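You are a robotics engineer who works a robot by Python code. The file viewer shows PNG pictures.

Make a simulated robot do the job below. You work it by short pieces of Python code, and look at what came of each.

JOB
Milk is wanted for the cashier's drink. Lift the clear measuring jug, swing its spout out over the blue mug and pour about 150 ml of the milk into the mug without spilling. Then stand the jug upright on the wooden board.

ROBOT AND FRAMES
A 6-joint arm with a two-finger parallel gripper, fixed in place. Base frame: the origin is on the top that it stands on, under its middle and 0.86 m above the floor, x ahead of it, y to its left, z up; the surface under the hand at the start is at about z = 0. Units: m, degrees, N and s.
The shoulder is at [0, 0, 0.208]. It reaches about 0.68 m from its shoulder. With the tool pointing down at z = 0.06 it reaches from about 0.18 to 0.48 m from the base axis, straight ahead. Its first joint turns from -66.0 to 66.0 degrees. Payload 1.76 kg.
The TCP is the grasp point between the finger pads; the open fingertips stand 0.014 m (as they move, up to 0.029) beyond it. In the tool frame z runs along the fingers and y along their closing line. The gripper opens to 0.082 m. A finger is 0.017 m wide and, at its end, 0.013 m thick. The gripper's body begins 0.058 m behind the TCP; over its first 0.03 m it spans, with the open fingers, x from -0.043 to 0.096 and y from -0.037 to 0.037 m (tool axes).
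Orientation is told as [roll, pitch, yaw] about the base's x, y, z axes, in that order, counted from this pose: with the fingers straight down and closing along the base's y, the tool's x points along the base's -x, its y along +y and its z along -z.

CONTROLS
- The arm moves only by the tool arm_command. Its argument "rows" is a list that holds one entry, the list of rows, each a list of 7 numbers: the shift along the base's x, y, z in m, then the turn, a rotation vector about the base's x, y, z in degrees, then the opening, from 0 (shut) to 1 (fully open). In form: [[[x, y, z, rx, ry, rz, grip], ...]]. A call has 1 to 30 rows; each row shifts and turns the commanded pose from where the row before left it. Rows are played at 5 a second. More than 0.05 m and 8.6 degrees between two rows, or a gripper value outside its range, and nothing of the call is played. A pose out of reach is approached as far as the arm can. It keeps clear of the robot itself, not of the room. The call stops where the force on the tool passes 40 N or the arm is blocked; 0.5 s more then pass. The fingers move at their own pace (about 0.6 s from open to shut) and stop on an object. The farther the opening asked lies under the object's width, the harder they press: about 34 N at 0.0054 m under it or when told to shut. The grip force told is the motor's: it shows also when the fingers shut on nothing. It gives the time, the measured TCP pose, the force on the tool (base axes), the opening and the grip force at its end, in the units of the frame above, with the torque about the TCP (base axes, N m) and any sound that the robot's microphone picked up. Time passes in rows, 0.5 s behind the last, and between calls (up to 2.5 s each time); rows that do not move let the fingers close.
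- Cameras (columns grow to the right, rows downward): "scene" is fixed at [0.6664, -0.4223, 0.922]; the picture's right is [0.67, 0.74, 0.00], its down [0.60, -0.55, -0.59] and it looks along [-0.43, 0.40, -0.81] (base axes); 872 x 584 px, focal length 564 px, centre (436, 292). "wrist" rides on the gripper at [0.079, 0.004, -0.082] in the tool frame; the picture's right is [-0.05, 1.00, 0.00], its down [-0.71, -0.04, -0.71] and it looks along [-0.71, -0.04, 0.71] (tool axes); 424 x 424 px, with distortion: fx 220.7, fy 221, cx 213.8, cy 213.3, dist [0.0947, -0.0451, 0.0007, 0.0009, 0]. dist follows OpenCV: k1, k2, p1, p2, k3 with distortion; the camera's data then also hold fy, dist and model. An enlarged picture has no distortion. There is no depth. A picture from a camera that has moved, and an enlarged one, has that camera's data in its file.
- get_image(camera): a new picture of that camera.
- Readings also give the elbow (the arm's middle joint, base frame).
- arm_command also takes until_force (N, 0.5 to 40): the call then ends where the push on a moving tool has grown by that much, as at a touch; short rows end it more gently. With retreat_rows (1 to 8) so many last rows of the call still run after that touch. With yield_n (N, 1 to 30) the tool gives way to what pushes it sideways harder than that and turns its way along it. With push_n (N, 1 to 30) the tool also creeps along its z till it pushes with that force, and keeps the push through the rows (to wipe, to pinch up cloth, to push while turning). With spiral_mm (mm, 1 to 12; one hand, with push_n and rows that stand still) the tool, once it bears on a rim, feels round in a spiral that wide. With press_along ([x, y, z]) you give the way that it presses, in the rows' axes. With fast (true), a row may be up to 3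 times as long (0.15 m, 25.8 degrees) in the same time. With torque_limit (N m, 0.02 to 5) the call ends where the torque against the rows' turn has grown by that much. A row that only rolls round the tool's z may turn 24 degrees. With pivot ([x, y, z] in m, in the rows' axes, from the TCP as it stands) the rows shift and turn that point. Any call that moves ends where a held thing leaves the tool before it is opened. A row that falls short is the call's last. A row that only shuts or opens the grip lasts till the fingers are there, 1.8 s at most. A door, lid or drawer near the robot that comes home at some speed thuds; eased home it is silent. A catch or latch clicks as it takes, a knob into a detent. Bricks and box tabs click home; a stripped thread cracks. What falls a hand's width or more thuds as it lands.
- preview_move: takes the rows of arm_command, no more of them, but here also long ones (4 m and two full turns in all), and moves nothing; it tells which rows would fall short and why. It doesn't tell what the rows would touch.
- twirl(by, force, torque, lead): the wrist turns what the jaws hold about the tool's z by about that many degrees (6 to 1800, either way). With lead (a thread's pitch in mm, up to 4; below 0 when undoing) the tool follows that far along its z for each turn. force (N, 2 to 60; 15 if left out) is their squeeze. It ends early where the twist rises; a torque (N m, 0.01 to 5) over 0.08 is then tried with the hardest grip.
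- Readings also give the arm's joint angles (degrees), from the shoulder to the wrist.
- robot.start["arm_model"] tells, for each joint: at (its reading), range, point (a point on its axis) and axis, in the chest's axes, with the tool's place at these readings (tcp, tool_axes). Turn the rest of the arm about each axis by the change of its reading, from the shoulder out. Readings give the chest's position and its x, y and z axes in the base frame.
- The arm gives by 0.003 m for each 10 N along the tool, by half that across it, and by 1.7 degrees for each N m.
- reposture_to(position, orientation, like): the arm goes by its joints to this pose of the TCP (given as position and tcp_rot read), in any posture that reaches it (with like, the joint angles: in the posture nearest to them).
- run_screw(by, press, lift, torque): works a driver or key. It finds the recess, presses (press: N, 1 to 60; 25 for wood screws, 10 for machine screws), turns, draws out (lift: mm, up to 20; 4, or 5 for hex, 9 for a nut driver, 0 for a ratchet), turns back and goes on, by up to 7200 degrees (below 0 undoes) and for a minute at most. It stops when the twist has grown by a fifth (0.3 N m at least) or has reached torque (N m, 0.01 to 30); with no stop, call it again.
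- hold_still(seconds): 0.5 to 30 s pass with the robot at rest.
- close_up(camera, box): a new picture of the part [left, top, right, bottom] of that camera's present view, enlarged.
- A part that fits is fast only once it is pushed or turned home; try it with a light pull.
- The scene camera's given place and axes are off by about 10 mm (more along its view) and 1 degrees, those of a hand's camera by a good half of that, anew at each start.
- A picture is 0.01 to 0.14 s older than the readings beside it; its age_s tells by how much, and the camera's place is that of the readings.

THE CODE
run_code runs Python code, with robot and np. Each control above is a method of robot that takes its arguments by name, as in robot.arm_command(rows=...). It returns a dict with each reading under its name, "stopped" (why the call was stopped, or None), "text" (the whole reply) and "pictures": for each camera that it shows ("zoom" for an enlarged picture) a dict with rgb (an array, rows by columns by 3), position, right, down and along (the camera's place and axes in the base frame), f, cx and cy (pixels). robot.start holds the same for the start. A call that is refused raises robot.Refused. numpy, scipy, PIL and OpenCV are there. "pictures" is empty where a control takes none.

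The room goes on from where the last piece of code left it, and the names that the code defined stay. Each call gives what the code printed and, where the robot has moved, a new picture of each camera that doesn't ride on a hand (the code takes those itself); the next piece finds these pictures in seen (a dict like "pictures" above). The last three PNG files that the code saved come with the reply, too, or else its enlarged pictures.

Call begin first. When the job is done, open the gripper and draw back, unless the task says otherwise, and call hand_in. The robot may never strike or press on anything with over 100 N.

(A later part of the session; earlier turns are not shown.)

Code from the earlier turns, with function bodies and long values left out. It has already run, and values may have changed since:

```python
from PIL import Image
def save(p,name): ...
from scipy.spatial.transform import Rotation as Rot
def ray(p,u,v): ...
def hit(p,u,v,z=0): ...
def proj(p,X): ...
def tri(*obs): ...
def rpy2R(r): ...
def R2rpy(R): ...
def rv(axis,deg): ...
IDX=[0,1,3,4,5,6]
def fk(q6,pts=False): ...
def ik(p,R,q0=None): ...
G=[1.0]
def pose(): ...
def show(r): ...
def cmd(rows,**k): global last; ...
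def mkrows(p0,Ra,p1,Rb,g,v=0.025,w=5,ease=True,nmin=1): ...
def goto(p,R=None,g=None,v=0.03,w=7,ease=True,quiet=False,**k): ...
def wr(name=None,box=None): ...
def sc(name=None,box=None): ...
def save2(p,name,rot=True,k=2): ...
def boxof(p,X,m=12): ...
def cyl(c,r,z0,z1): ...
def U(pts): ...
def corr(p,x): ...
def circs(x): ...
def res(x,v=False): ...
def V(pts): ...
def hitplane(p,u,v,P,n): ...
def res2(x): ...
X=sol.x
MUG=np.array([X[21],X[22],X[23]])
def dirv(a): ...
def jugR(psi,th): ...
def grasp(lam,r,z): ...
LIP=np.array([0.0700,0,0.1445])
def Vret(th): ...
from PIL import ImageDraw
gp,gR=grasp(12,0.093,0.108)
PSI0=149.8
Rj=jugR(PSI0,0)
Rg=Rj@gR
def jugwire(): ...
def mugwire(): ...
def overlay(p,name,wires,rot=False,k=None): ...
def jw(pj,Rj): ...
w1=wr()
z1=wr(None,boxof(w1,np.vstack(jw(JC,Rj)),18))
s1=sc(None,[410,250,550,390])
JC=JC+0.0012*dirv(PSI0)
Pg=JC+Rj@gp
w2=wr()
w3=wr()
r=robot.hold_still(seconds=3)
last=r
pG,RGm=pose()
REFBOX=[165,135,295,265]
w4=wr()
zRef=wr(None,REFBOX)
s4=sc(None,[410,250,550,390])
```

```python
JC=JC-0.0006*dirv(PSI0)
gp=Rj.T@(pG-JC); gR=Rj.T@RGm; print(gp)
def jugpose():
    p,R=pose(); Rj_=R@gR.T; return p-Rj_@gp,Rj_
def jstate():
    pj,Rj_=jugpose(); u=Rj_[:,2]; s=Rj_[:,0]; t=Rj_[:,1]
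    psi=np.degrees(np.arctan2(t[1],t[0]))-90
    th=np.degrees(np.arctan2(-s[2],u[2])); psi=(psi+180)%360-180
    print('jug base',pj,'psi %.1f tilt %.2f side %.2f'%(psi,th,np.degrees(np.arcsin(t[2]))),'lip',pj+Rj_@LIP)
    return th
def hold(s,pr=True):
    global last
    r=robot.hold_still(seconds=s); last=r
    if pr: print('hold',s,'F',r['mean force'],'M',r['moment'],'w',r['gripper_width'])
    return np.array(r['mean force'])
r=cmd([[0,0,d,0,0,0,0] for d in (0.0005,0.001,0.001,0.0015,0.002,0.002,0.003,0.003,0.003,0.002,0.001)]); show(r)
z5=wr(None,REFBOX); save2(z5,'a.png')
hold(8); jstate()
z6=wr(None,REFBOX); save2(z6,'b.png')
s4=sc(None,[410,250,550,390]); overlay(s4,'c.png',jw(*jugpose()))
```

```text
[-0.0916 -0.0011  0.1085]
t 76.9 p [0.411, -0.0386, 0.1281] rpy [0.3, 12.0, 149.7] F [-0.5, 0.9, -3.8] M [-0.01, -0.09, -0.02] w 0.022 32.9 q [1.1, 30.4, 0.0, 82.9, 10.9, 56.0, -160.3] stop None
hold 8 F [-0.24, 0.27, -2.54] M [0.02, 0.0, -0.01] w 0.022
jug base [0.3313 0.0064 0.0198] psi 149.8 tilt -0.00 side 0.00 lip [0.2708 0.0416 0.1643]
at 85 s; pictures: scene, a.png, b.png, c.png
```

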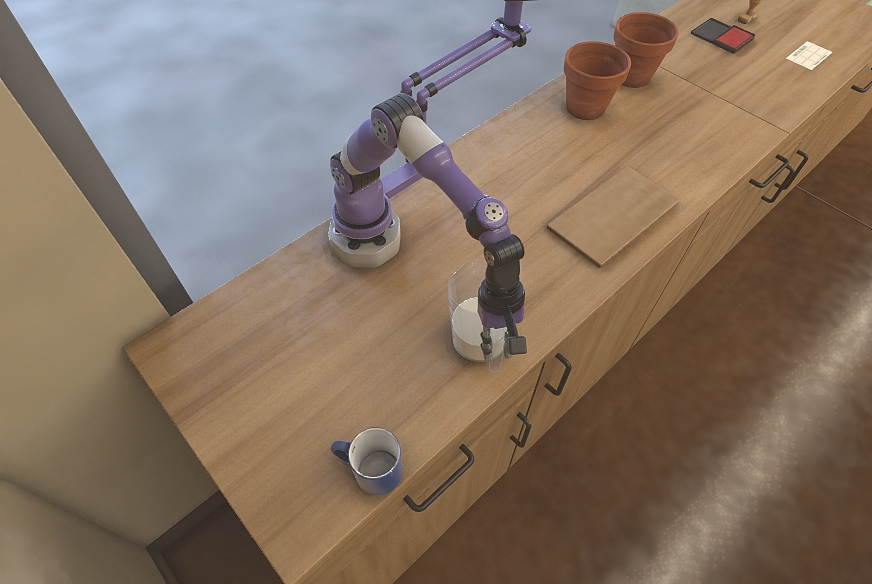

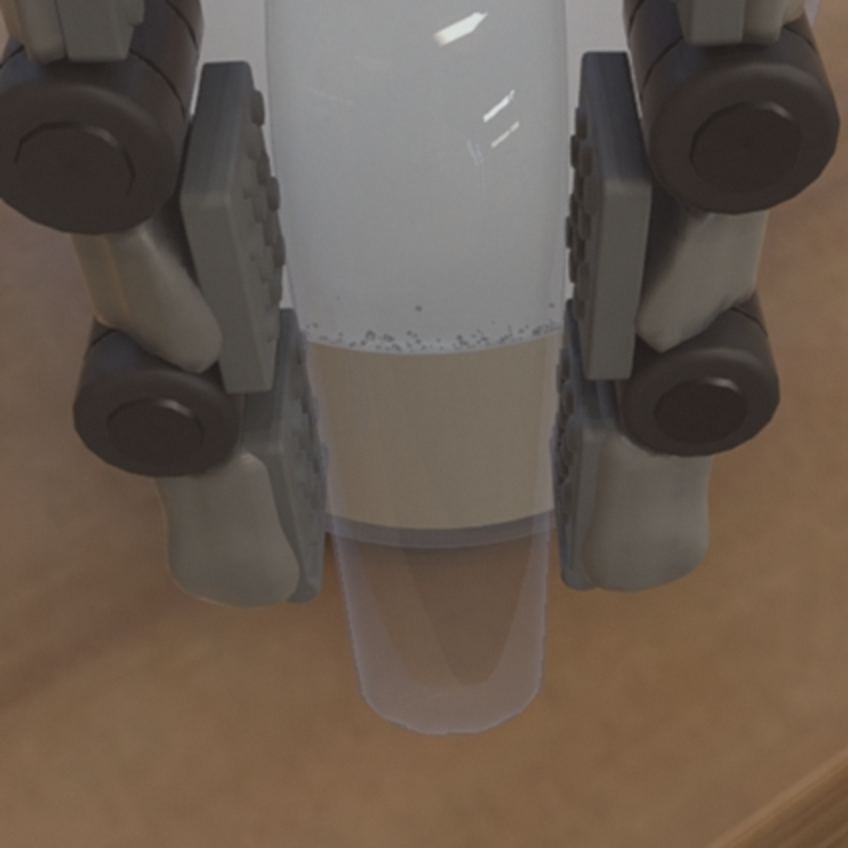

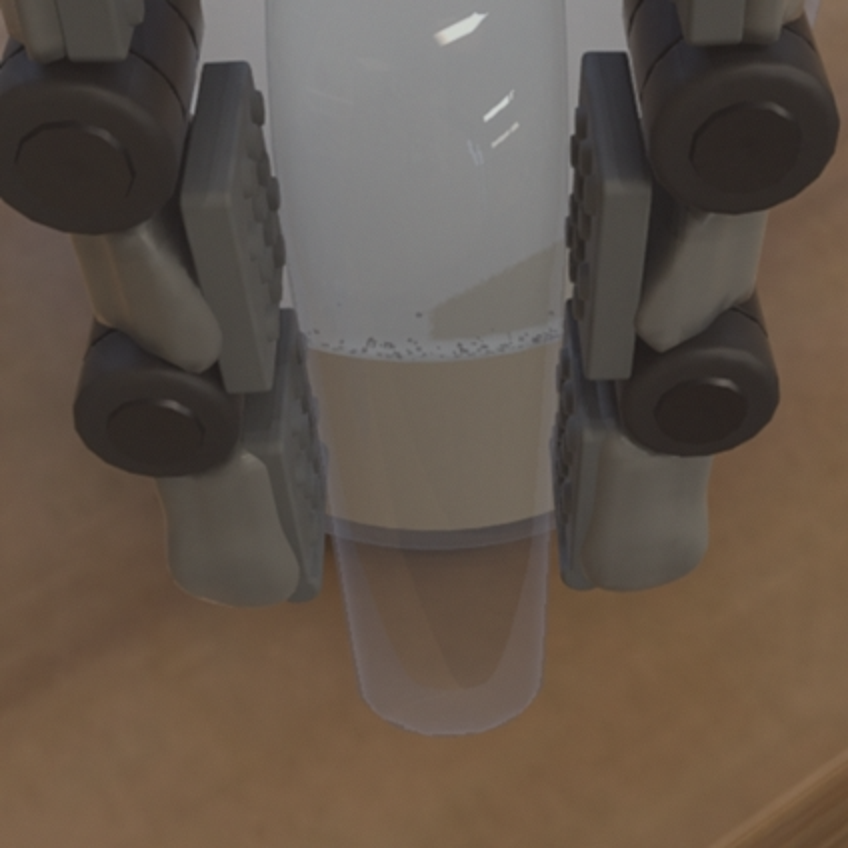

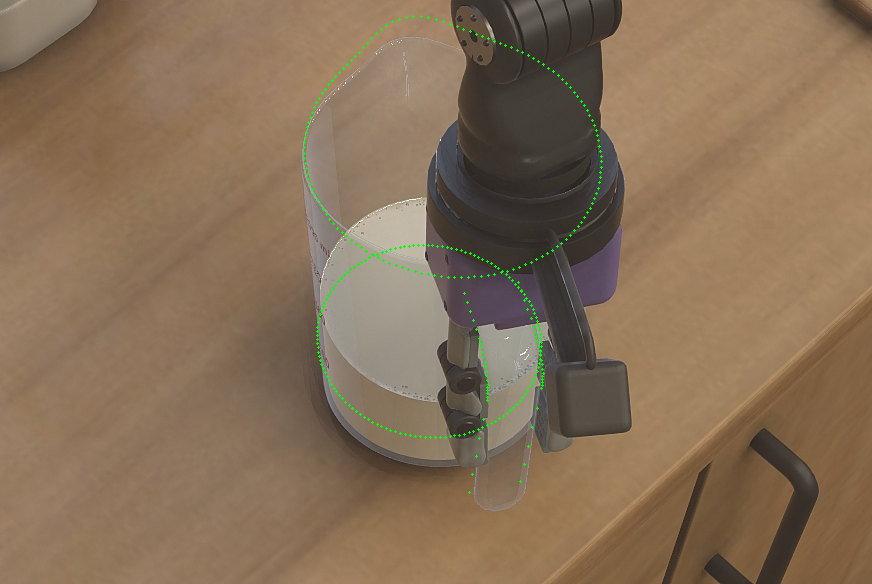

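```python
r=cmd([[0,0,-d,0,0,0,0] for d in (0.0005,0.001,0.002,0.002,0.002,0.002,0.002,0.002,0.002,0.0015,0.001,0.001,0.0005)]); show(r)
hold(3)
z7=wr(None,REFBOX); save2(z7,'a.png')
s4=sc(None,[410,250,550,390]); overlay(s4,'c.png',jw(JC,Rj))
def graspB(phi,side,zpad,r=0.095,L=0.0175):
    f=np.radians(phi); zt=np.array([0,-np.cos(f),-np.sin(f)]); xt=side*np.array([0,-np.sin(f),np.cos(f)])
    return np.array([-r,0,zpad])-L*zt,np.array([xt,np.cross(zt,xt),zt]).T
def ikm(p,R):
    best=[]
    for q5 in (-60,0,60):
        for q7 in (-120,0,120):
            for q6 in (20,100):
                q,e=ik(p,R,np.array([-np.degrees(np.arctan2(p[1],p[0])),50,60,q5,q6,q7])); best.append((round(e,1),tuple(q.round(0))))
    best=sorted(set(best)); return [b for b in best if b[0]<best[0][0]+0.5][:3]
for phi in (30,45,55):
    for side in (1,-1):
        a,b=graspB(phi,side,0.092); print(phi,side,(Rj@b)[:,2],[(e,np.array(q)) for e,q in ikm(JC+Rj@a,Rj@b)])
```

```text
t 87.7 p [0.411, -0.0379, 0.1092] rpy [0.4, 11.6, 149.6] F [0.4, -0.1, -0.1] M [0.05, 0.11, 0.03] w 0.022 33.2 q [1.3, 32.5, 0.0, 84.1, 9.9, 53.0, -159.4] stop None
hold 3 F [0.1, -0.23, -1.04] M [0.02, 0.07, 0.05] w 0.022
30 1 [ 0.4356  0.7485 -0.5   ] [(np.float64(0.0), array([ 39.,  54.,  79., -74.,  27., 131.]))]
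30 -1 [ 0.4356  0.7485 -0.5   ] [(np.float64(0.0), array([ 39.,  54.,  79., -74.,  27., -49.]))]
45 1 [ 0.3557  0.6111 -0.7071] [(np.float64(0.0), array([ 34.,  45.,  82., -61.,  36., 133.]))]
45 -1 [ 0.3557  0.6111 -0.7071] [(np.float64(0.0), array([ 34.,  45.,  82., -61.,  36., -47.]))]
55 1 [ 0.2885  0.4957 -0.8192] [(np.float64(0.0), array([ 29.,  41.,  81., -52.,  43., 133.]))]
55 -1 [ 0.2885  0.4957 -0.8192] [(np.float64(0.0), array([ 28.,  41.,  81., -52.,  43., -47.]))]
at 91 s; pictures: scene, a.png, c.png
```

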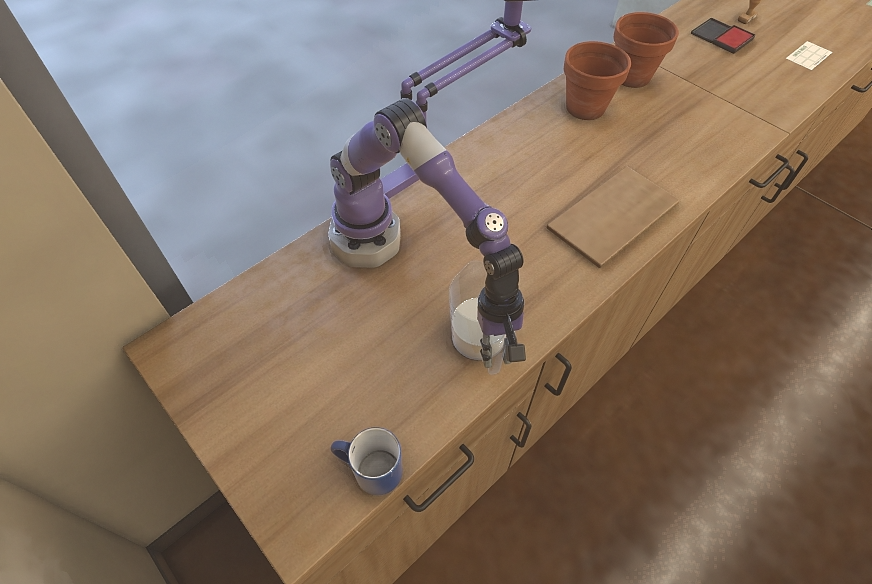

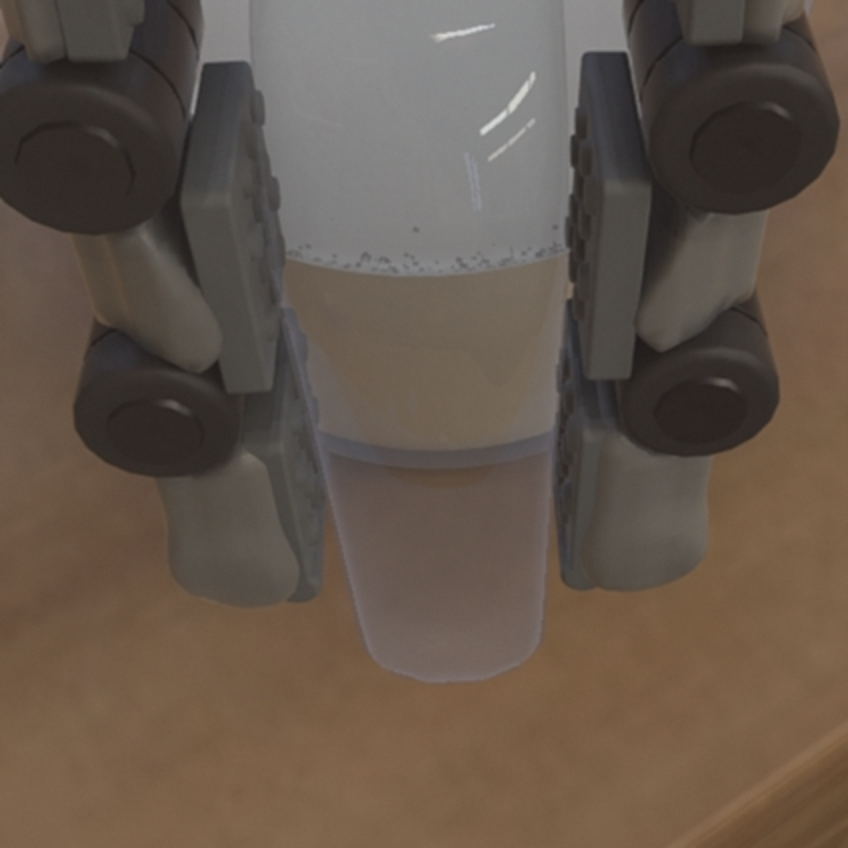

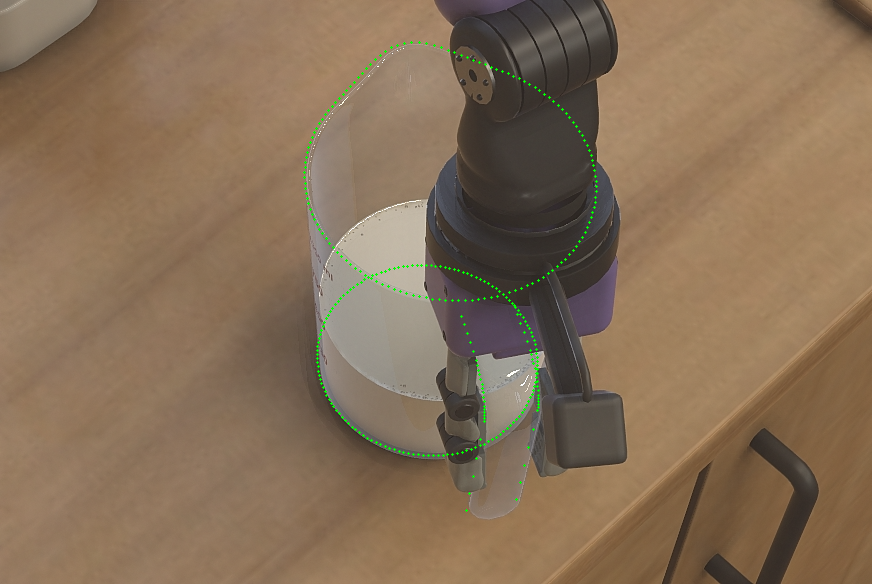

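```python
r=cmd([[0,0,-0.0004,0,0,0,0]]*2+[[0,0,0,0,0,0,g] for g in (0.1,0.2,0.24,0.28,0.34,0.45,0.6,0.6)]); G[0]=0.6; show(r)
p,R=pose(); goto(p+[0,0,0.09],R,v=0.02,until_force=4)
for phi in (35,45):
  for side in (1,-1):
    a,b=graspB(phi,side,0.095); print('== phi',phi,'side',side)
    for psi in (110,90,70,50):
        q=np.array([40,50,70,-30,30,133 if side>0 else -47]);out=[]
        for th in (0,30,52,62):
            Rq=jugR(psi,th); L=MUG+[0,0,0.022]-0.010*dirv(psi)
            if th<50: L=L+[0,0,0.12 if th else 0.15]
            q,e=ik(L+Rq@(a-LIP),Rq@b,q); out.append(f'{th}:{q.round(0)} e{e:.0f}')
        print(psi,*out)
    for psi in (180,150,120):
        Rq=jugR(psi,0); q,e=ik(np.array([0.32,0.45,0.012])+Rq@a,Rq@b,np.array([-50,50,60,0,40,170 if side>0 else 0])); print(' place',psi,q.round(0),round(e))
```

```text
t 93.7 p [0.4108, -0.0378, 0.1099] rpy [0.4, 11.6, 149.7] F [0.4, -0.5, 0.0] M [-0.04, 0.0, 0.01] w 0.0488 0.0 q [1.3, 32.4, 0.0, 84.5, 9.7, 52.7, -159.4] stop None
t 97.8 p [0.4111, -0.0375, 0.198] rpy [0.4, 11.6, 149.7] F [0.1, 0.1, -0.5] M [0.03, -0.01, 0.01] w 0.0488 0.1 q [0.1, 27.8, 0.0, 70.6, 18.7, 70.7, -168.1] stop None
== phi 35 side 1
110 0:[ 63.  70.  18. -58.  29. 168.] e111 30:[ 61.  65.  16. -50.  28. 145.] e76 52:[ 62.  73.  15. -50.  21. 123.] e16 62:[ 62.  78.   2. -54.  22. 122.] e3
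90 0:[ 64.  64.  23. -49.  34. 172.] e62 30:[ 64.  61.  17. -44.  35. 151.] e25 52:[ 61.  45.  66. -29.   3. 112.] e0 62:[ 58.  37.  79. -25.  -7. 103.] e0
70 0:[ 64.  45.  53. -32.  30. 169.] e34 30:[ 63.  34.  63. -23.  24. 142.] e0 52:[ 53.  29.  92.  -4. -10. 120.] e0 62:[ 48.  25.  97.   4. -16. 116.] e0
50 0:[ 64.  23.  90. -18.  14. 170.] e12 30:[ 54.  16.  90.   5.  15. 146.] e0 52:[ 40.  22. 104.  28. -11. 139.] e0 62:[ 33.  22. 103.  38. -12. 135.] e0
 place 180 [-30.  80.  17. -51.  29. 171.] 26
 place 150 [-36.  47.  77. -19.   3. 167.] 0
 place 120 [-42.  34. 101.  -2. -12. 172.] 69
== phi 35 side -1
110 0:[ 63.  70.  18. -58.  29. -12.] e111 30:[ 61.  65.  16. -50.  28. -35.] e76 52:[ 62.  73.  15. -50.  21. -57.] e16 62:[ 62.  78.   2. -54.  22. -58.] e3
90 0:[ 64.  66.  20. -50.  35.  -5.] e61 30:[ 64.  61.  17. -44.  35. -29.] e25 52:[ 61.  45.  66. -29.   3. -68.] e0 62:[ 58.  37.  78. -25.  -7. -77.] e0
70 0:[ 64.  45.  53. -32.  30. -11.] e34 30:[ 63.  34.  63. -23.  24. -38.] e0 52:[ 53.  29.  92.  -4. -10. -60.] e0 62:[ 48.  25.  97.   4. -16. -64.] e0
50 0:[ 64.  23.  90. -18.  14. -10.] e12 30:[ 54.  16.  90.   5.  15. -34.] e0 52:[ 40.  22. 104.  28. -11. -41.] e0 62:[ 33.  22. 103.  38. -12. -45.] e0
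 place 180 [-30.  80.  17. -51.  29.  -9.] 26
 place 150 [-36.  47.  77. -19.   3. -13.] 0
 place 120 [-55.  37.  96.  21.  -5.  17.] 0
== phi 45 side 1
110 0:[ 60.  67.  19. -53.  38. 164.] e116 30:[ 58.  63.  16. -42.  37. 141.] e73 52:[ 58.  70.  15. -41.  29. 122.] e2 62:[ 59.  75.   2. -46.  31. 122.] e20
90 0:[ 64.  63.  22. -49.  42. 172.] e68 30:[ 61.  59.  16. -36.  46. 148.] e27 52:[ 54.  41.  69. -15.   7. 114.] e0 62:[ 51.  33.  81.  -9.  -4. 107.] e0
70 0:[ 64.  49.  41. -35.  44. 172.] e27 30:[ 58.  37.  52. -12.  39. 141.] e0 52:[ 46.  29.  87.  11.  -0. 124.] e0 62:[ 40.  26.  92.  20.  -7. 121.] e0
50 0:[ 64.  27.  77. -18.  32. 172.] e6 30:[ 49.  20.  77.  16.  30. 143.] e0 52:[ 35.  26.  93.  38.   3. 139.] e0 62:[ 28.  28.  91.  49.   1. 133.] e0
 place 180 [-33.  77.  17. -46.  39. 170.] 35
 place 150 [-38.  49.  66. -17.  21. 170.] 0
 place 120 [-58.  54.  49.  35.  43. 172.] 64
== phi 45 side -1
110 0:[ 60.  67.  19. -53.  38. -16.] e116 30:[ 58.  63.  16. -42.  37. -39.] e73 52:[ 58.  70.  15. -41.  29. -58.] e2 62:[ 59.  75.   2. -46.  31. -58.] e20
90 0:[ 64.  64.  20. -50.  43.  -6.] e68 30:[ 61.  59.  16. -36.  46. -32.] e27 52:[ 54.  41.  69. -15.   7. -66.] e0 62:[ 51.  33.  81.  -9.  -4. -73.] e0
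70 0:[ 64.  53.  33. -38.  48.  -3.] e26 30:[ 58.  37.  52. -12.  39. -39.] e0 52:[ 46.  29.  87.  11.  -0. -56.] e0 62:[ 40.  26.  92.  20.  -7. -59.] e0
50 0:[ 64.  27.  77. -19.  32.  -7.] e5 30:[ 49.  20.  77.  16.  30. -37.] e0 52:[ 35.  26.  93.  38.   3. -41.] e0 62:[ 28.  28.  91.  49.   1. -47.] e0
 place 180 [-33.  77.  17. -46.  39. -10.] 35
 place 150 [-38.  49.  66. -17.  21. -10.] 0
 place 120 [-53.  37.  87.  17.  12.  13.] 0
at 98 s; pictures: scene
```

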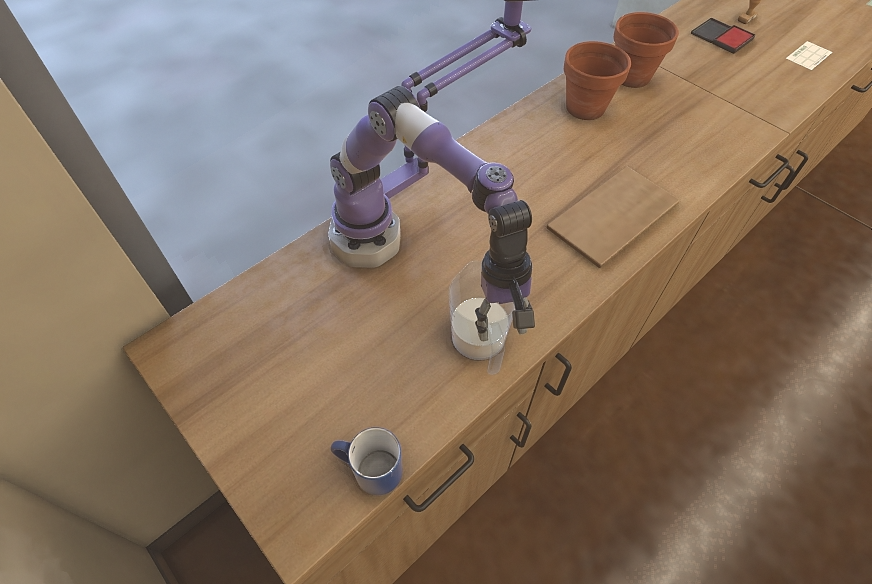

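```python
def curq(): return np.array(last['joint angles'])[IDX]
def path_rows(P,g):
    rows=[]
    for (p0,Ra),(p1,Rb) in zip(P[:-1],P[1:]):
        rows.append(list(p1-p0)+list(np.degrees(Rot.from_matrix(Rb@Ra.T).as_rotvec()))+[g])
    return rows
def run_rows(rows,**k):
    for i in range(0,len(rows),30):
        r=cmd(rows[i:i+30],**k)
        if r['stopped']: print('STOPPED',r['text']); break
    show(r); return r
def ease(n): return (1-np.cos(np.pi*np.linspace(0,1,n+1)))/2
w1=wr(); z1=wr(None,boxof(w1,np.vstack(jw(JC,Rj)),18)); overlay(z1,'a.png',jw(JC,Rj),rot=True)
aB,bB=graspB(45,-1,0.092,r=0.095)
Rt_=rv([0,1,0],-1.7); padc=np.array([-0.095,0,0.092]); aB=padc+Rt_@(aB-padc); bB=Rt_@bB
PB=JC+Rj@aB; RB=Rj@bB
Ppre=PB-0.085*RB[:,2]
qa=curq(); qb,e=ik(Ppre+[0,0,0.04],RB,np.array([34,45,82,-61,36,-47])); print(qb,e,Ppre)
Pth=[fk(qa+(qb-qa)*s) for s in ease(30)]
print('min z',min(p[2] for p,_ in Pth),'cam z',min((p+R@[0.096,0,-0.058])[2] for p,R in Pth)); print(np.array([p for p,_ in Pth[::5]]))
G[0]=0.33
rows=path_rows(Pth,G[0]); print(np.abs(rows).max(0))
assert min(p[2] for p,_ in Pth)>0.19
run_rows(rows)
goto(Ppre,RB,v=0.015)
r=cmd([[0,0,0,0,0,0,G[0]]]*2); show(r)
w2=wr(); overlay(w2,'b.png',jw(JC,Rj))
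z2=wr(None,boxof(w2,np.vstack(jw(JC,Rj)),10)); overlay(z2,'c.png',jw(JC,Rj))
```

```text
[ 43.2027  39.0201  67.0306 -84.      46.1772 -23.5558] 11.818757453117659 [ 0.3779 -0.1035  0.1644]
min z 0.17965000414563584 cam z 0.17437957589762695
[[ 0.4111 -0.0384  0.1983]
 [ 0.419  -0.0473  0.1946]
 [ 0.4341 -0.0672  0.1859]
 [ 0.4376 -0.0851  0.1797]
 [ 0.4187 -0.0945  0.1839]
 [ 0.3899 -0.0982  0.1947]
 [ 0.376  -0.0993  0.2003]]
[0.006  0.0042 0.0023 4.2613 1.376  4.1763 0.33  ]
Traceback (most recent call last):
  File "code20", line 23, in <module>
    assert min(p[2] for p,_ in Pth)>0.19
           ^^^^^^^^^^^^^^^^^^^^^^^^^^^^^
AssertionError
at 98 s; pictures: a.png
```

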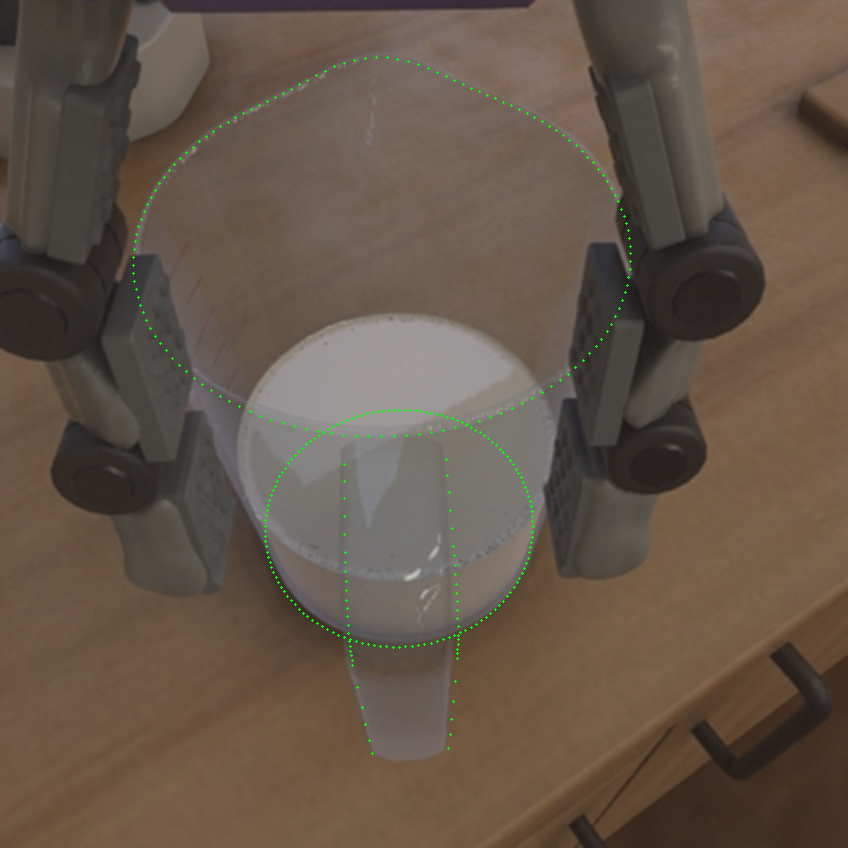

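```python
def gripper_pts(wd):
    h=wd/2;P=[]
    for s in(-1,1):
        for x in(-.0085,.0085):
            for y in(h,h+.013):
                for z in(.029,.018):P.append((x,s*y,z))
        for x in(-.012,0,.012):
            for y in(h+.004,h+.02):
                for z in(.005,-.022,-.04):P.append((x,s*y,z))
    for x in np.linspace(-.043,.043,5):
        for y in np.linspace(-.037,.037,5):
            for z in(-.058,-.09,-.13,-.19):P.append((x,y,z))
    for x in(.06,.08,.1):
        for y in(-.018,.018):
            for z in(-.058,-.1):P.append((x,y,z))
    return np.array(P)
def dcyl(P,c,r0,r1,h):
    r=np.hypot(P[:,0]-c[0],P[:,1]-c[1])-(r0+(r1-r0)*np.clip(P[:,2]/h,0,1)); z=P[:,2]-h
    return np.where((r<0)&(z<0),np.maximum(r,z),np.hypot(np.maximum(r,0),np.maximum(z,0))).min()
HP=np.array([JC+Rj@[-r_,t,z] for r_,z in [(0.065,.134),(0.079,.134),(.088,.131),(.094,.124),(.0957,.115),(.095,.1)] for t in(-.006,.006)])
def clear(Pth,wd):
    g=gripper_pts(wd);o=[]
    for p,R in Pth:
        W=p+g@R.T; o.append((dcyl(W,JC,.05,.06,.146),np.linalg.norm(W[:,None]-HP[None],axis=2).min()-.006,dcyl(W,MUG,.042,.042,.096),W[:,2].min()))
    return np.min(o,0)
qa=curq(); q1_,e1=ik(np.array([0.39,-0.11,0.20]),rpy2R([0,10,70]),np.array([20,30,70,-10,70,-80])); q2_,e2=ik(Ppre,RB,np.array([34,45,82,-61,36,-47])); print(q1_,e1,q2_,e2)
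PA=[fk(qa+(q1_-qa)*s) for s in ease(22)]; PBt=[fk(q1_+(q2_-q1_)*s) for s in ease(22)]
print(clear(PA,0.049),clear(PBt,0.027),clear([(Ppre+(PB-Ppre)*s,RB) for s in np.linspace(0,1,20)],0.027))
print(np.abs(path_rows(PA,0)).max(0),np.abs(path_rows(PBt,0)).max(0))
```

```text
[   4.8598   38.5324   54.6762   62.558    79.9593 -137.4994] 17.284945843258637 [ 43.3253  45.1286  66.1424 -82.6981  46.4169 -28.1671] 2.475357331526156e-13
[0.0405 0.0336 0.1393 0.1609] [0.0244 0.0357 0.0529 0.104 ] [0.0044 0.0071 0.0749 0.0741]
[0.0024 0.0057 0.0005 0.3296 0.3036 5.6264 0.    ] [0.0094 0.0096 0.0066 5.5483 2.3904 0.3418 0.    ]
at 98 s; pictures: none, as the robot has not moved
```

```python
q1_,e1=ik(np.array([0.39,-0.11,0.195]),rpy2R([0,0,70]),np.array([16,35,60,0,80,-86])); print(q1_,e1)
PA=[fk(qa+(q1_-qa)*s) for s in ease(22)]; PBt=[fk(q1_+(q2_-q1_)*s) for s in ease(22)]
cA,cB=clear(PA,0.049),clear(PBt,0.027); print(cA,cB)
assert min(cA)>0.015 and min(cB)>0.015 and e1<1
G[0]=0.33
run_rows(path_rows(PA,G[0])); run_rows(path_rows(PBt,G[0]))
goto(Ppre,RB,v=0.015)
r=cmd([[0,0,0,0,0,0,G[0]]]*2); show(r); print(Ppre,R2rpy(RB))
w2=wr(); overlay(w2,'b.png',jw(JC,Rj),rot=True)
z2=wr(None,boxof(w2,np.vstack(jw(JC,Rj)),10)); overlay(z2,'c.png',jw(JC,Rj),rot=True)
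```

```text
[ 15.6904  35.4932  58.3046  -0.0119  86.2058 -85.6855] 1.1315276265456231e-11
[0.0384 0.0344 0.1417 0.1639] [0.0244 0.0364 0.0632 0.1168]
t 102.4 p [0.3891, -0.1098, 0.1946] rpy [0.4, 0.2, 70.0] F [0.4, -0.5, 0.7] M [-0.05, 0.01, 0.0] w 0.0267 0.2 q [15.2, 36.0, 0.0, 57.6, 4.0, 86.7, -89.2] stop None
t 107.0 p [0.3769, -0.1034, 0.1652] rpy [2.3, -44.7, 58.3] F [0.4, 0.3, 0.0] M [0.02, -0.01, -0.09] w 0.0267 0.0 q [43.3, 45.0, 0.0, 66.3, -82.3, 46.6, -28.5] stop None
t 107.4 p [0.3771, -0.1034, 0.1645] rpy [2.7, -45.4, 57.9] F [0.5, 0.2, 0.5] M [0.0, -0.05, 0.0] w 0.0267 0.1 q [43.4, 45.7, 0.0, 65.4, -83.3, 46.3, -27.5] stop None
t 107.9 p [0.377, -0.1033, 0.1643] rpy [2.7, -45.4, 57.9] F [-0.5, 0.0, 0.2] M [0.02, -0.02, 0.01] w 0.0267 0.0 q [43.4, 45.7, 0.0, 65.4, -83.3, 46.3, -27.5] stop None
[ 0.3779 -0.1035  0.1644] [  2.4035 -44.9748  58.1007]
at 108 s; pictures: scene, b.png, c.png
```

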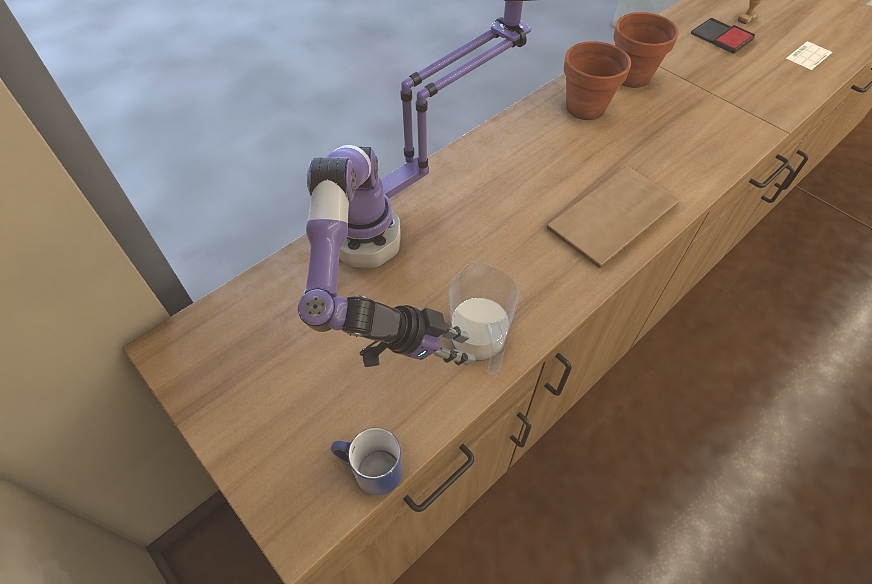

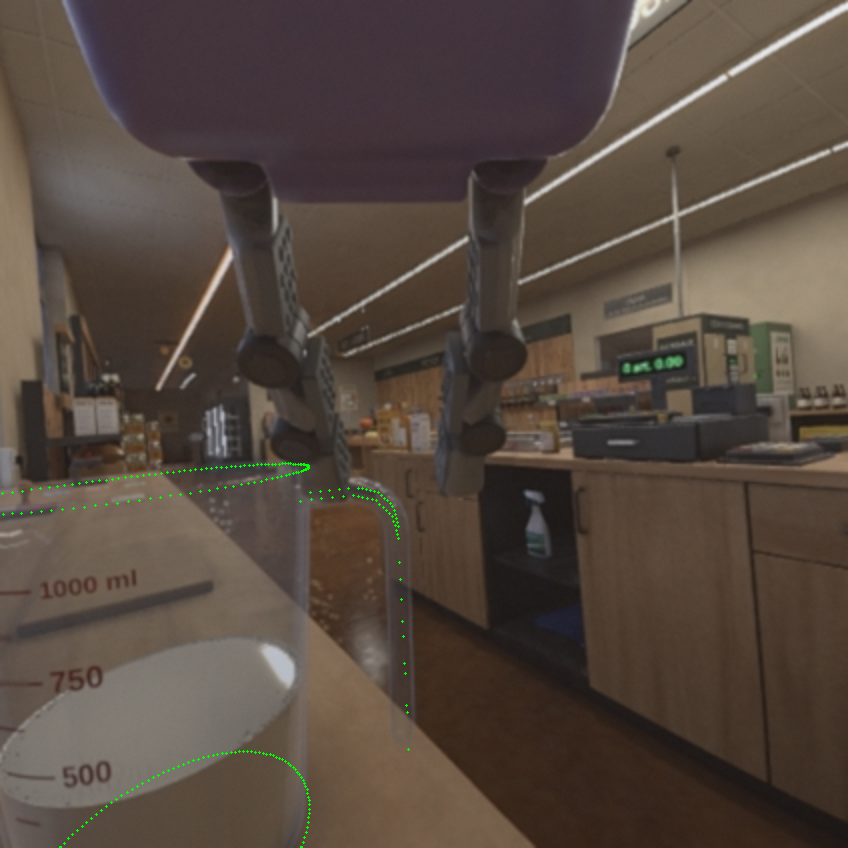

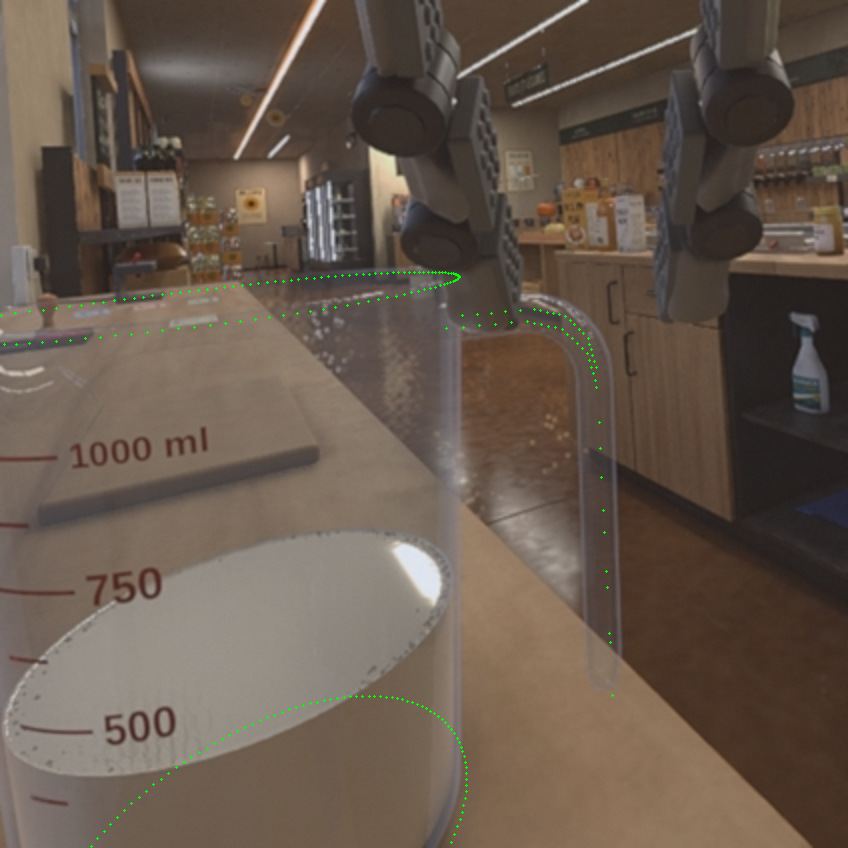

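```python
aB,bB=graspB(45,-1,0.092,r=0.094)
Rt_=rv([0,1,0],-2.6); padc=np.array([-0.094,0,0.092]); aB=padc+Rt_@(aB-padc); bB=Rt_@bB
PB=JC+Rj@aB; RB=Rj@bB
goto(PB-0.04*RB[:,2],RB,v=0.012,until_force=3)
r=cmd([[0,0,0,0,0,0,G[0]]]*2); p,R=pose(); print('err tool',RB.T@(p-(PB-0.04*RB[:,2])))
w2=wr(); overlay(w2,'a.png',jw(JC,Rj),rot=True)
sc('b.png',[440,290,550,400])
```

```text
t 110.4 p [0.3937, -0.0759, 0.1313] rpy [3.7, -44.9, 57.3] F [0.8, -0.3, -0.8] M [-0.02, -0.03, 0.02] w 0.0267 0.0 q [38.2, 45.9, 0.0, 72.8, -72.1, 43.1, -36.6] stop None
err tool [ 0.0011 -0.0012  0.0008]
at 111 s; pictures: scene, a.png, b.png
```

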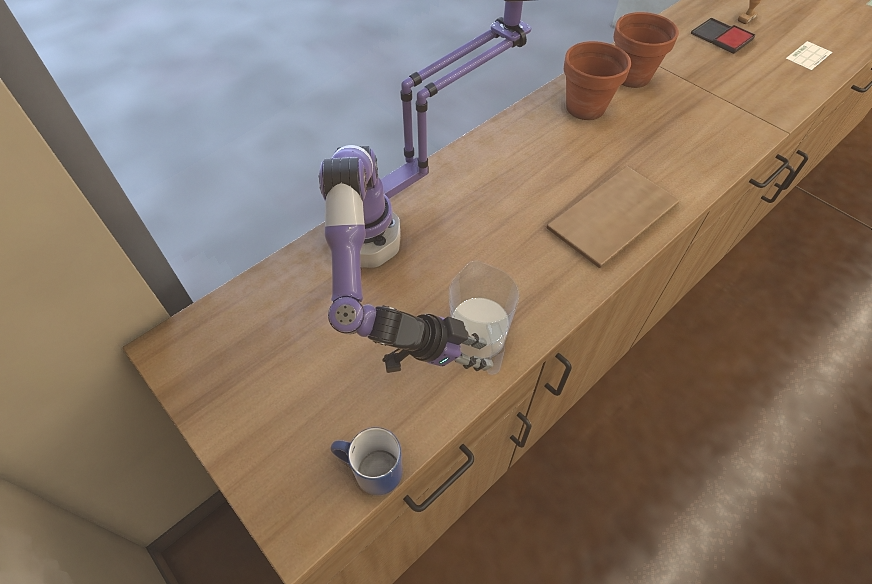

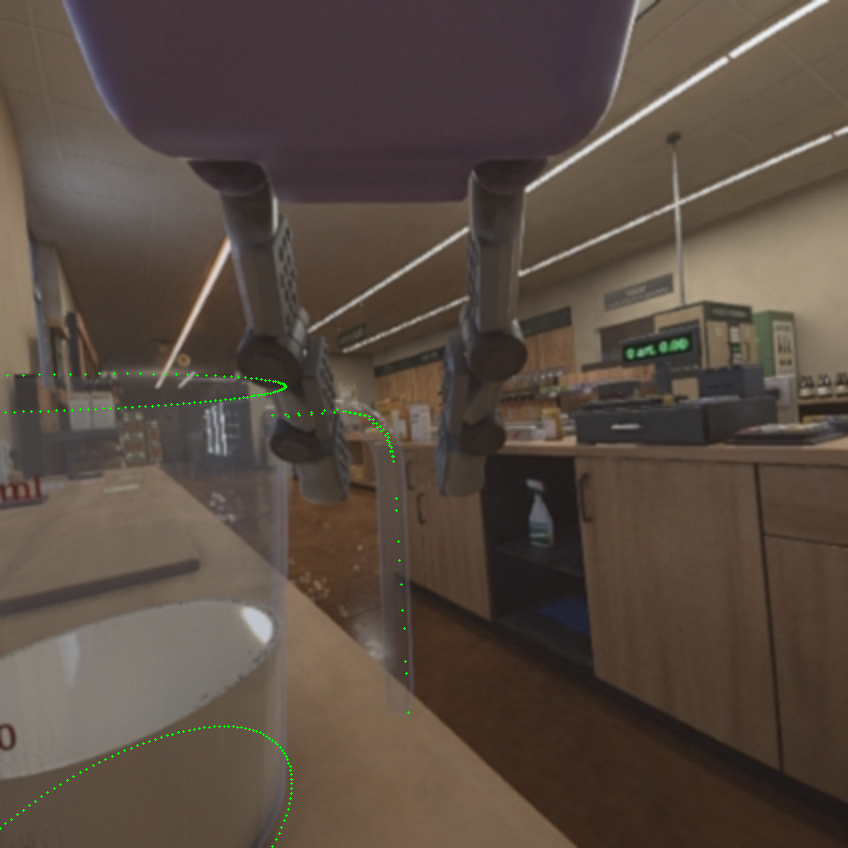

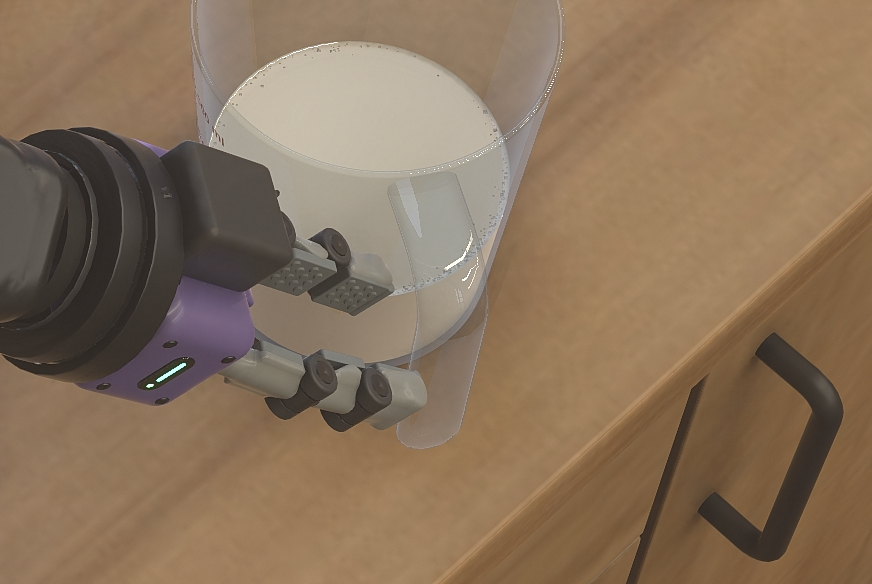

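```python
PB2=PB+0.002*RB[:,2]
goto(PB2,RB,v=0.008,until_force=3)
r=cmd([[0,0,0,0,0,0,G[0]]]*2); p,R=pose(); print('err tool',RB.T@(p-PB2),np.degrees(Rot.from_matrix(RB.T@R).as_rotvec()))
w2=wr(); overlay(w2,'a.png',jw(JC,Rj),rot=True)
save2(wr(None,[150,130,310,290]),'c.png')
sc('b.png',[440,290,550,400])
```

```text
t 113.2 p [0.4056, -0.0474, 0.1041] rpy [3.7, -44.8, 57.1] F [-0.4, -0.2, -0.3] M [0.0, 0.01, 0.0] w 0.0267 0.1 q [33.4, 46.9, 0.0, 78.2, -63.7, 38.4, -43.0] stop None
err tool [-0.0014  0.0016 -0.0002] [0.0469 0.1361 0.0817]
at 114 s; pictures: scene, a.png, c.png, b.png
```

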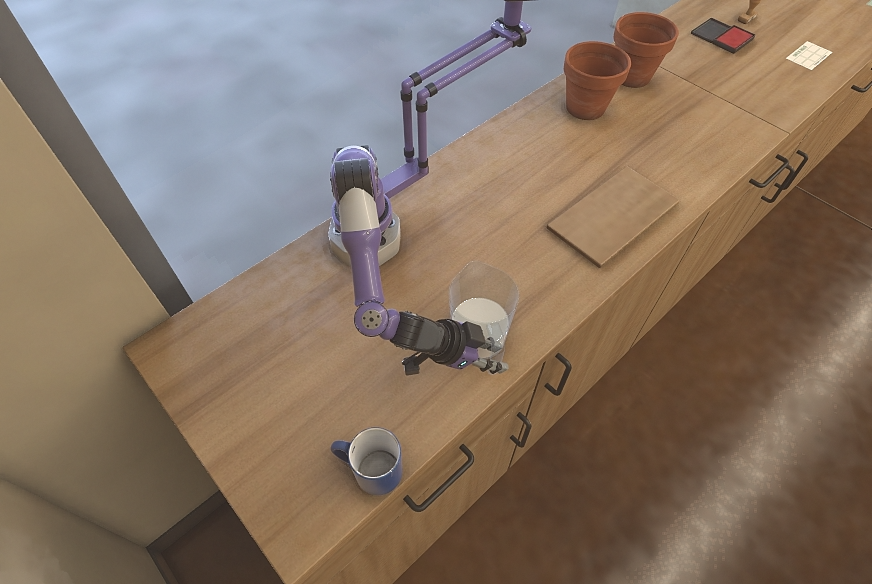

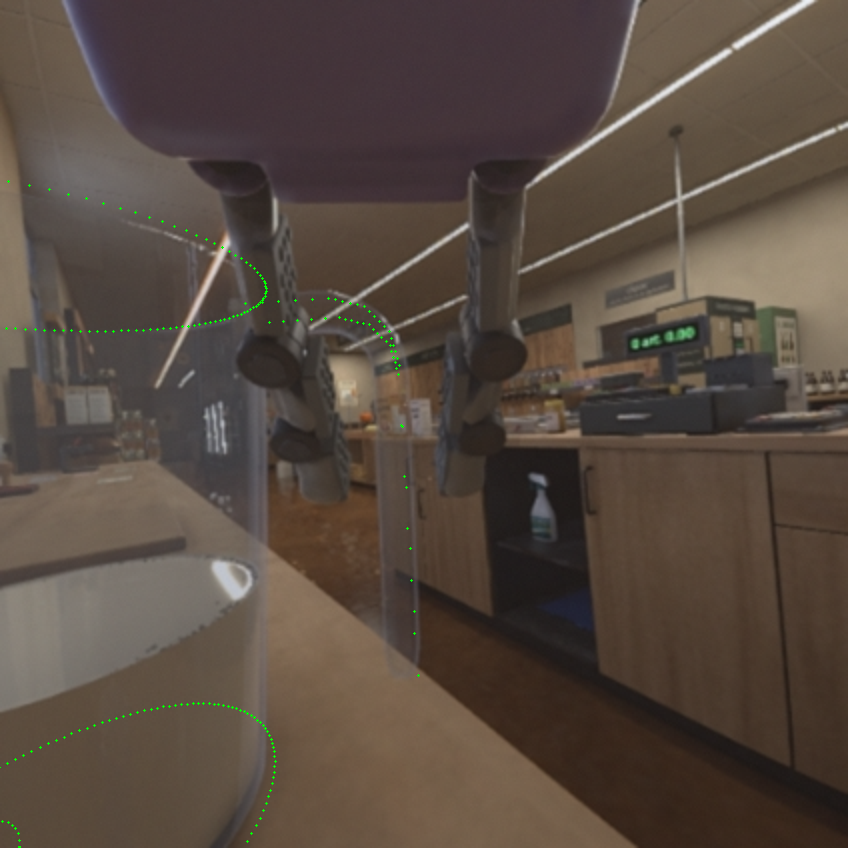

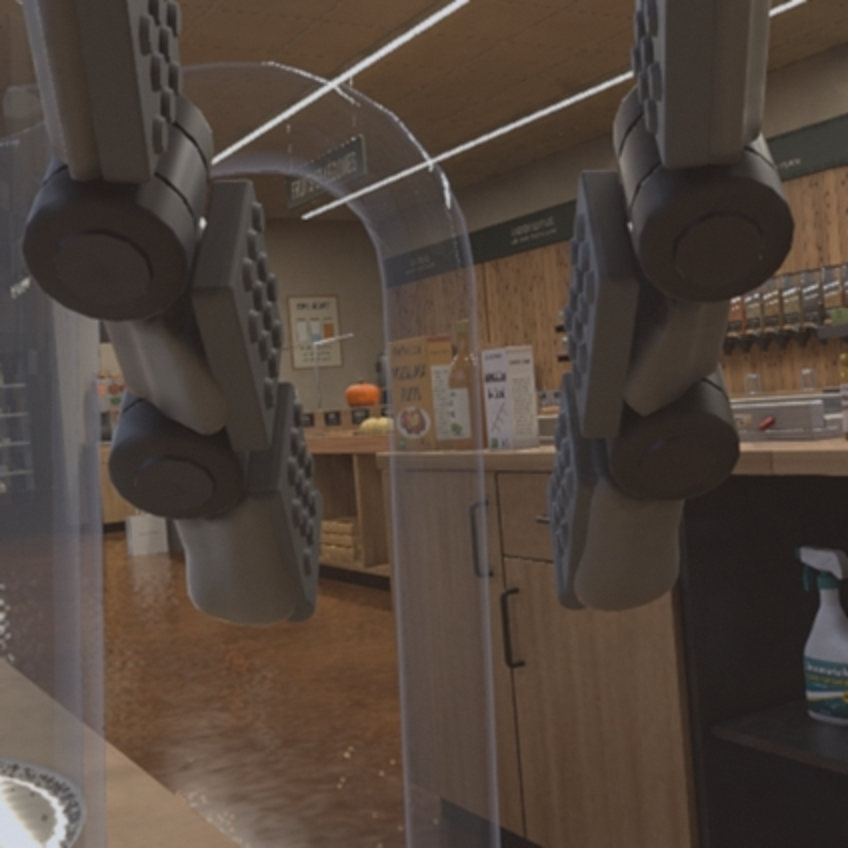

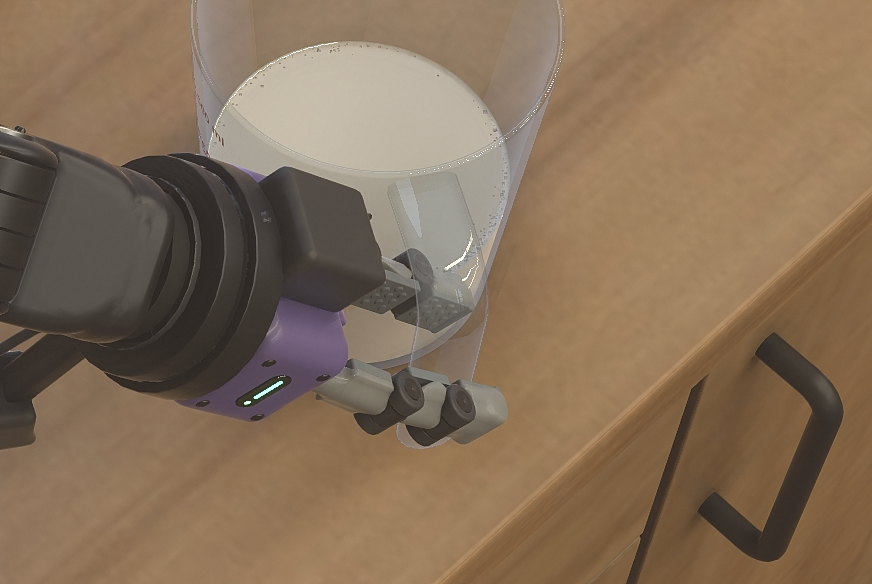

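```python
d=-0.0006*RB[:,1]
r=cmd([list(d)+[0,0,0,0.33]]+[[0,0,0,0,0,0,g] for g in (0.28,0.23,0.19,0.15,0.11,0.06,0.0,0.0,0.0)]); G[0]=0.0; show(r)
hold(3)
pG,RGm=pose(); gp=Rj.T@(pG-JC); gR=Rj.T@RGm; print(gp)
wRef=wr(); save2(wRef,'a.png'); REFBOX=[184,24,424,264]; zRef=wr(None,REFBOX)
sRef=sc(None,[410,250,550,390])
r=cmd([[0,0,d,0,0,0,0] for d in (0.0005,0.001,0.001,0.0015,0.002,0.002,0.003,0.003,0.003,0.002,0.001)]); show(r)
hold(6); jstate()
w6=wr(); overlay(w6,'b.png',jw(*jugpose()),rot=True)
s4=sc(None,[410,250,550,390]); overlay(s4,'c.png',jw(*jugpose()))
```

```text
t 116.4 p [0.4072, -0.0495, 0.1043] rpy [3.6, -44.9, 57.0] F [0.3, -0.4, 0.6] M [0.01, -0.04, 0.01] w 0.0098 33.4 q [33.4, 46.7, 0.0, 78.3, -63.5, 38.1, -43.0] stop None
hold 3 F [-0.12, -0.04, -0.01] M [-0.01, 0.0, 0.04] w 0.0098
[-0.0954  0.0111  0.1043]
t 122.5 p [0.4074, -0.0485, 0.1243] rpy [3.3, -44.9, 57.0] F [0.1, -0.4, -6.9] M [-0.34, -0.4, 0.01] w 0.0098 32.9 q [33.4, 44.5, 0.0, 76.9, -65.9, 39.5, -39.0] stop None
hold 6 F [0.04, 0.0, -5.62] M [-0.31, -0.41, 0.01] w 0.0098
jug base [0.331  0.0092 0.0197] psi 149.6 tilt 0.21 side 0.01 lip [0.2702 0.0449 0.164 ]
at 129 s; pictures: scene, a.png, b.png, c.png
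```

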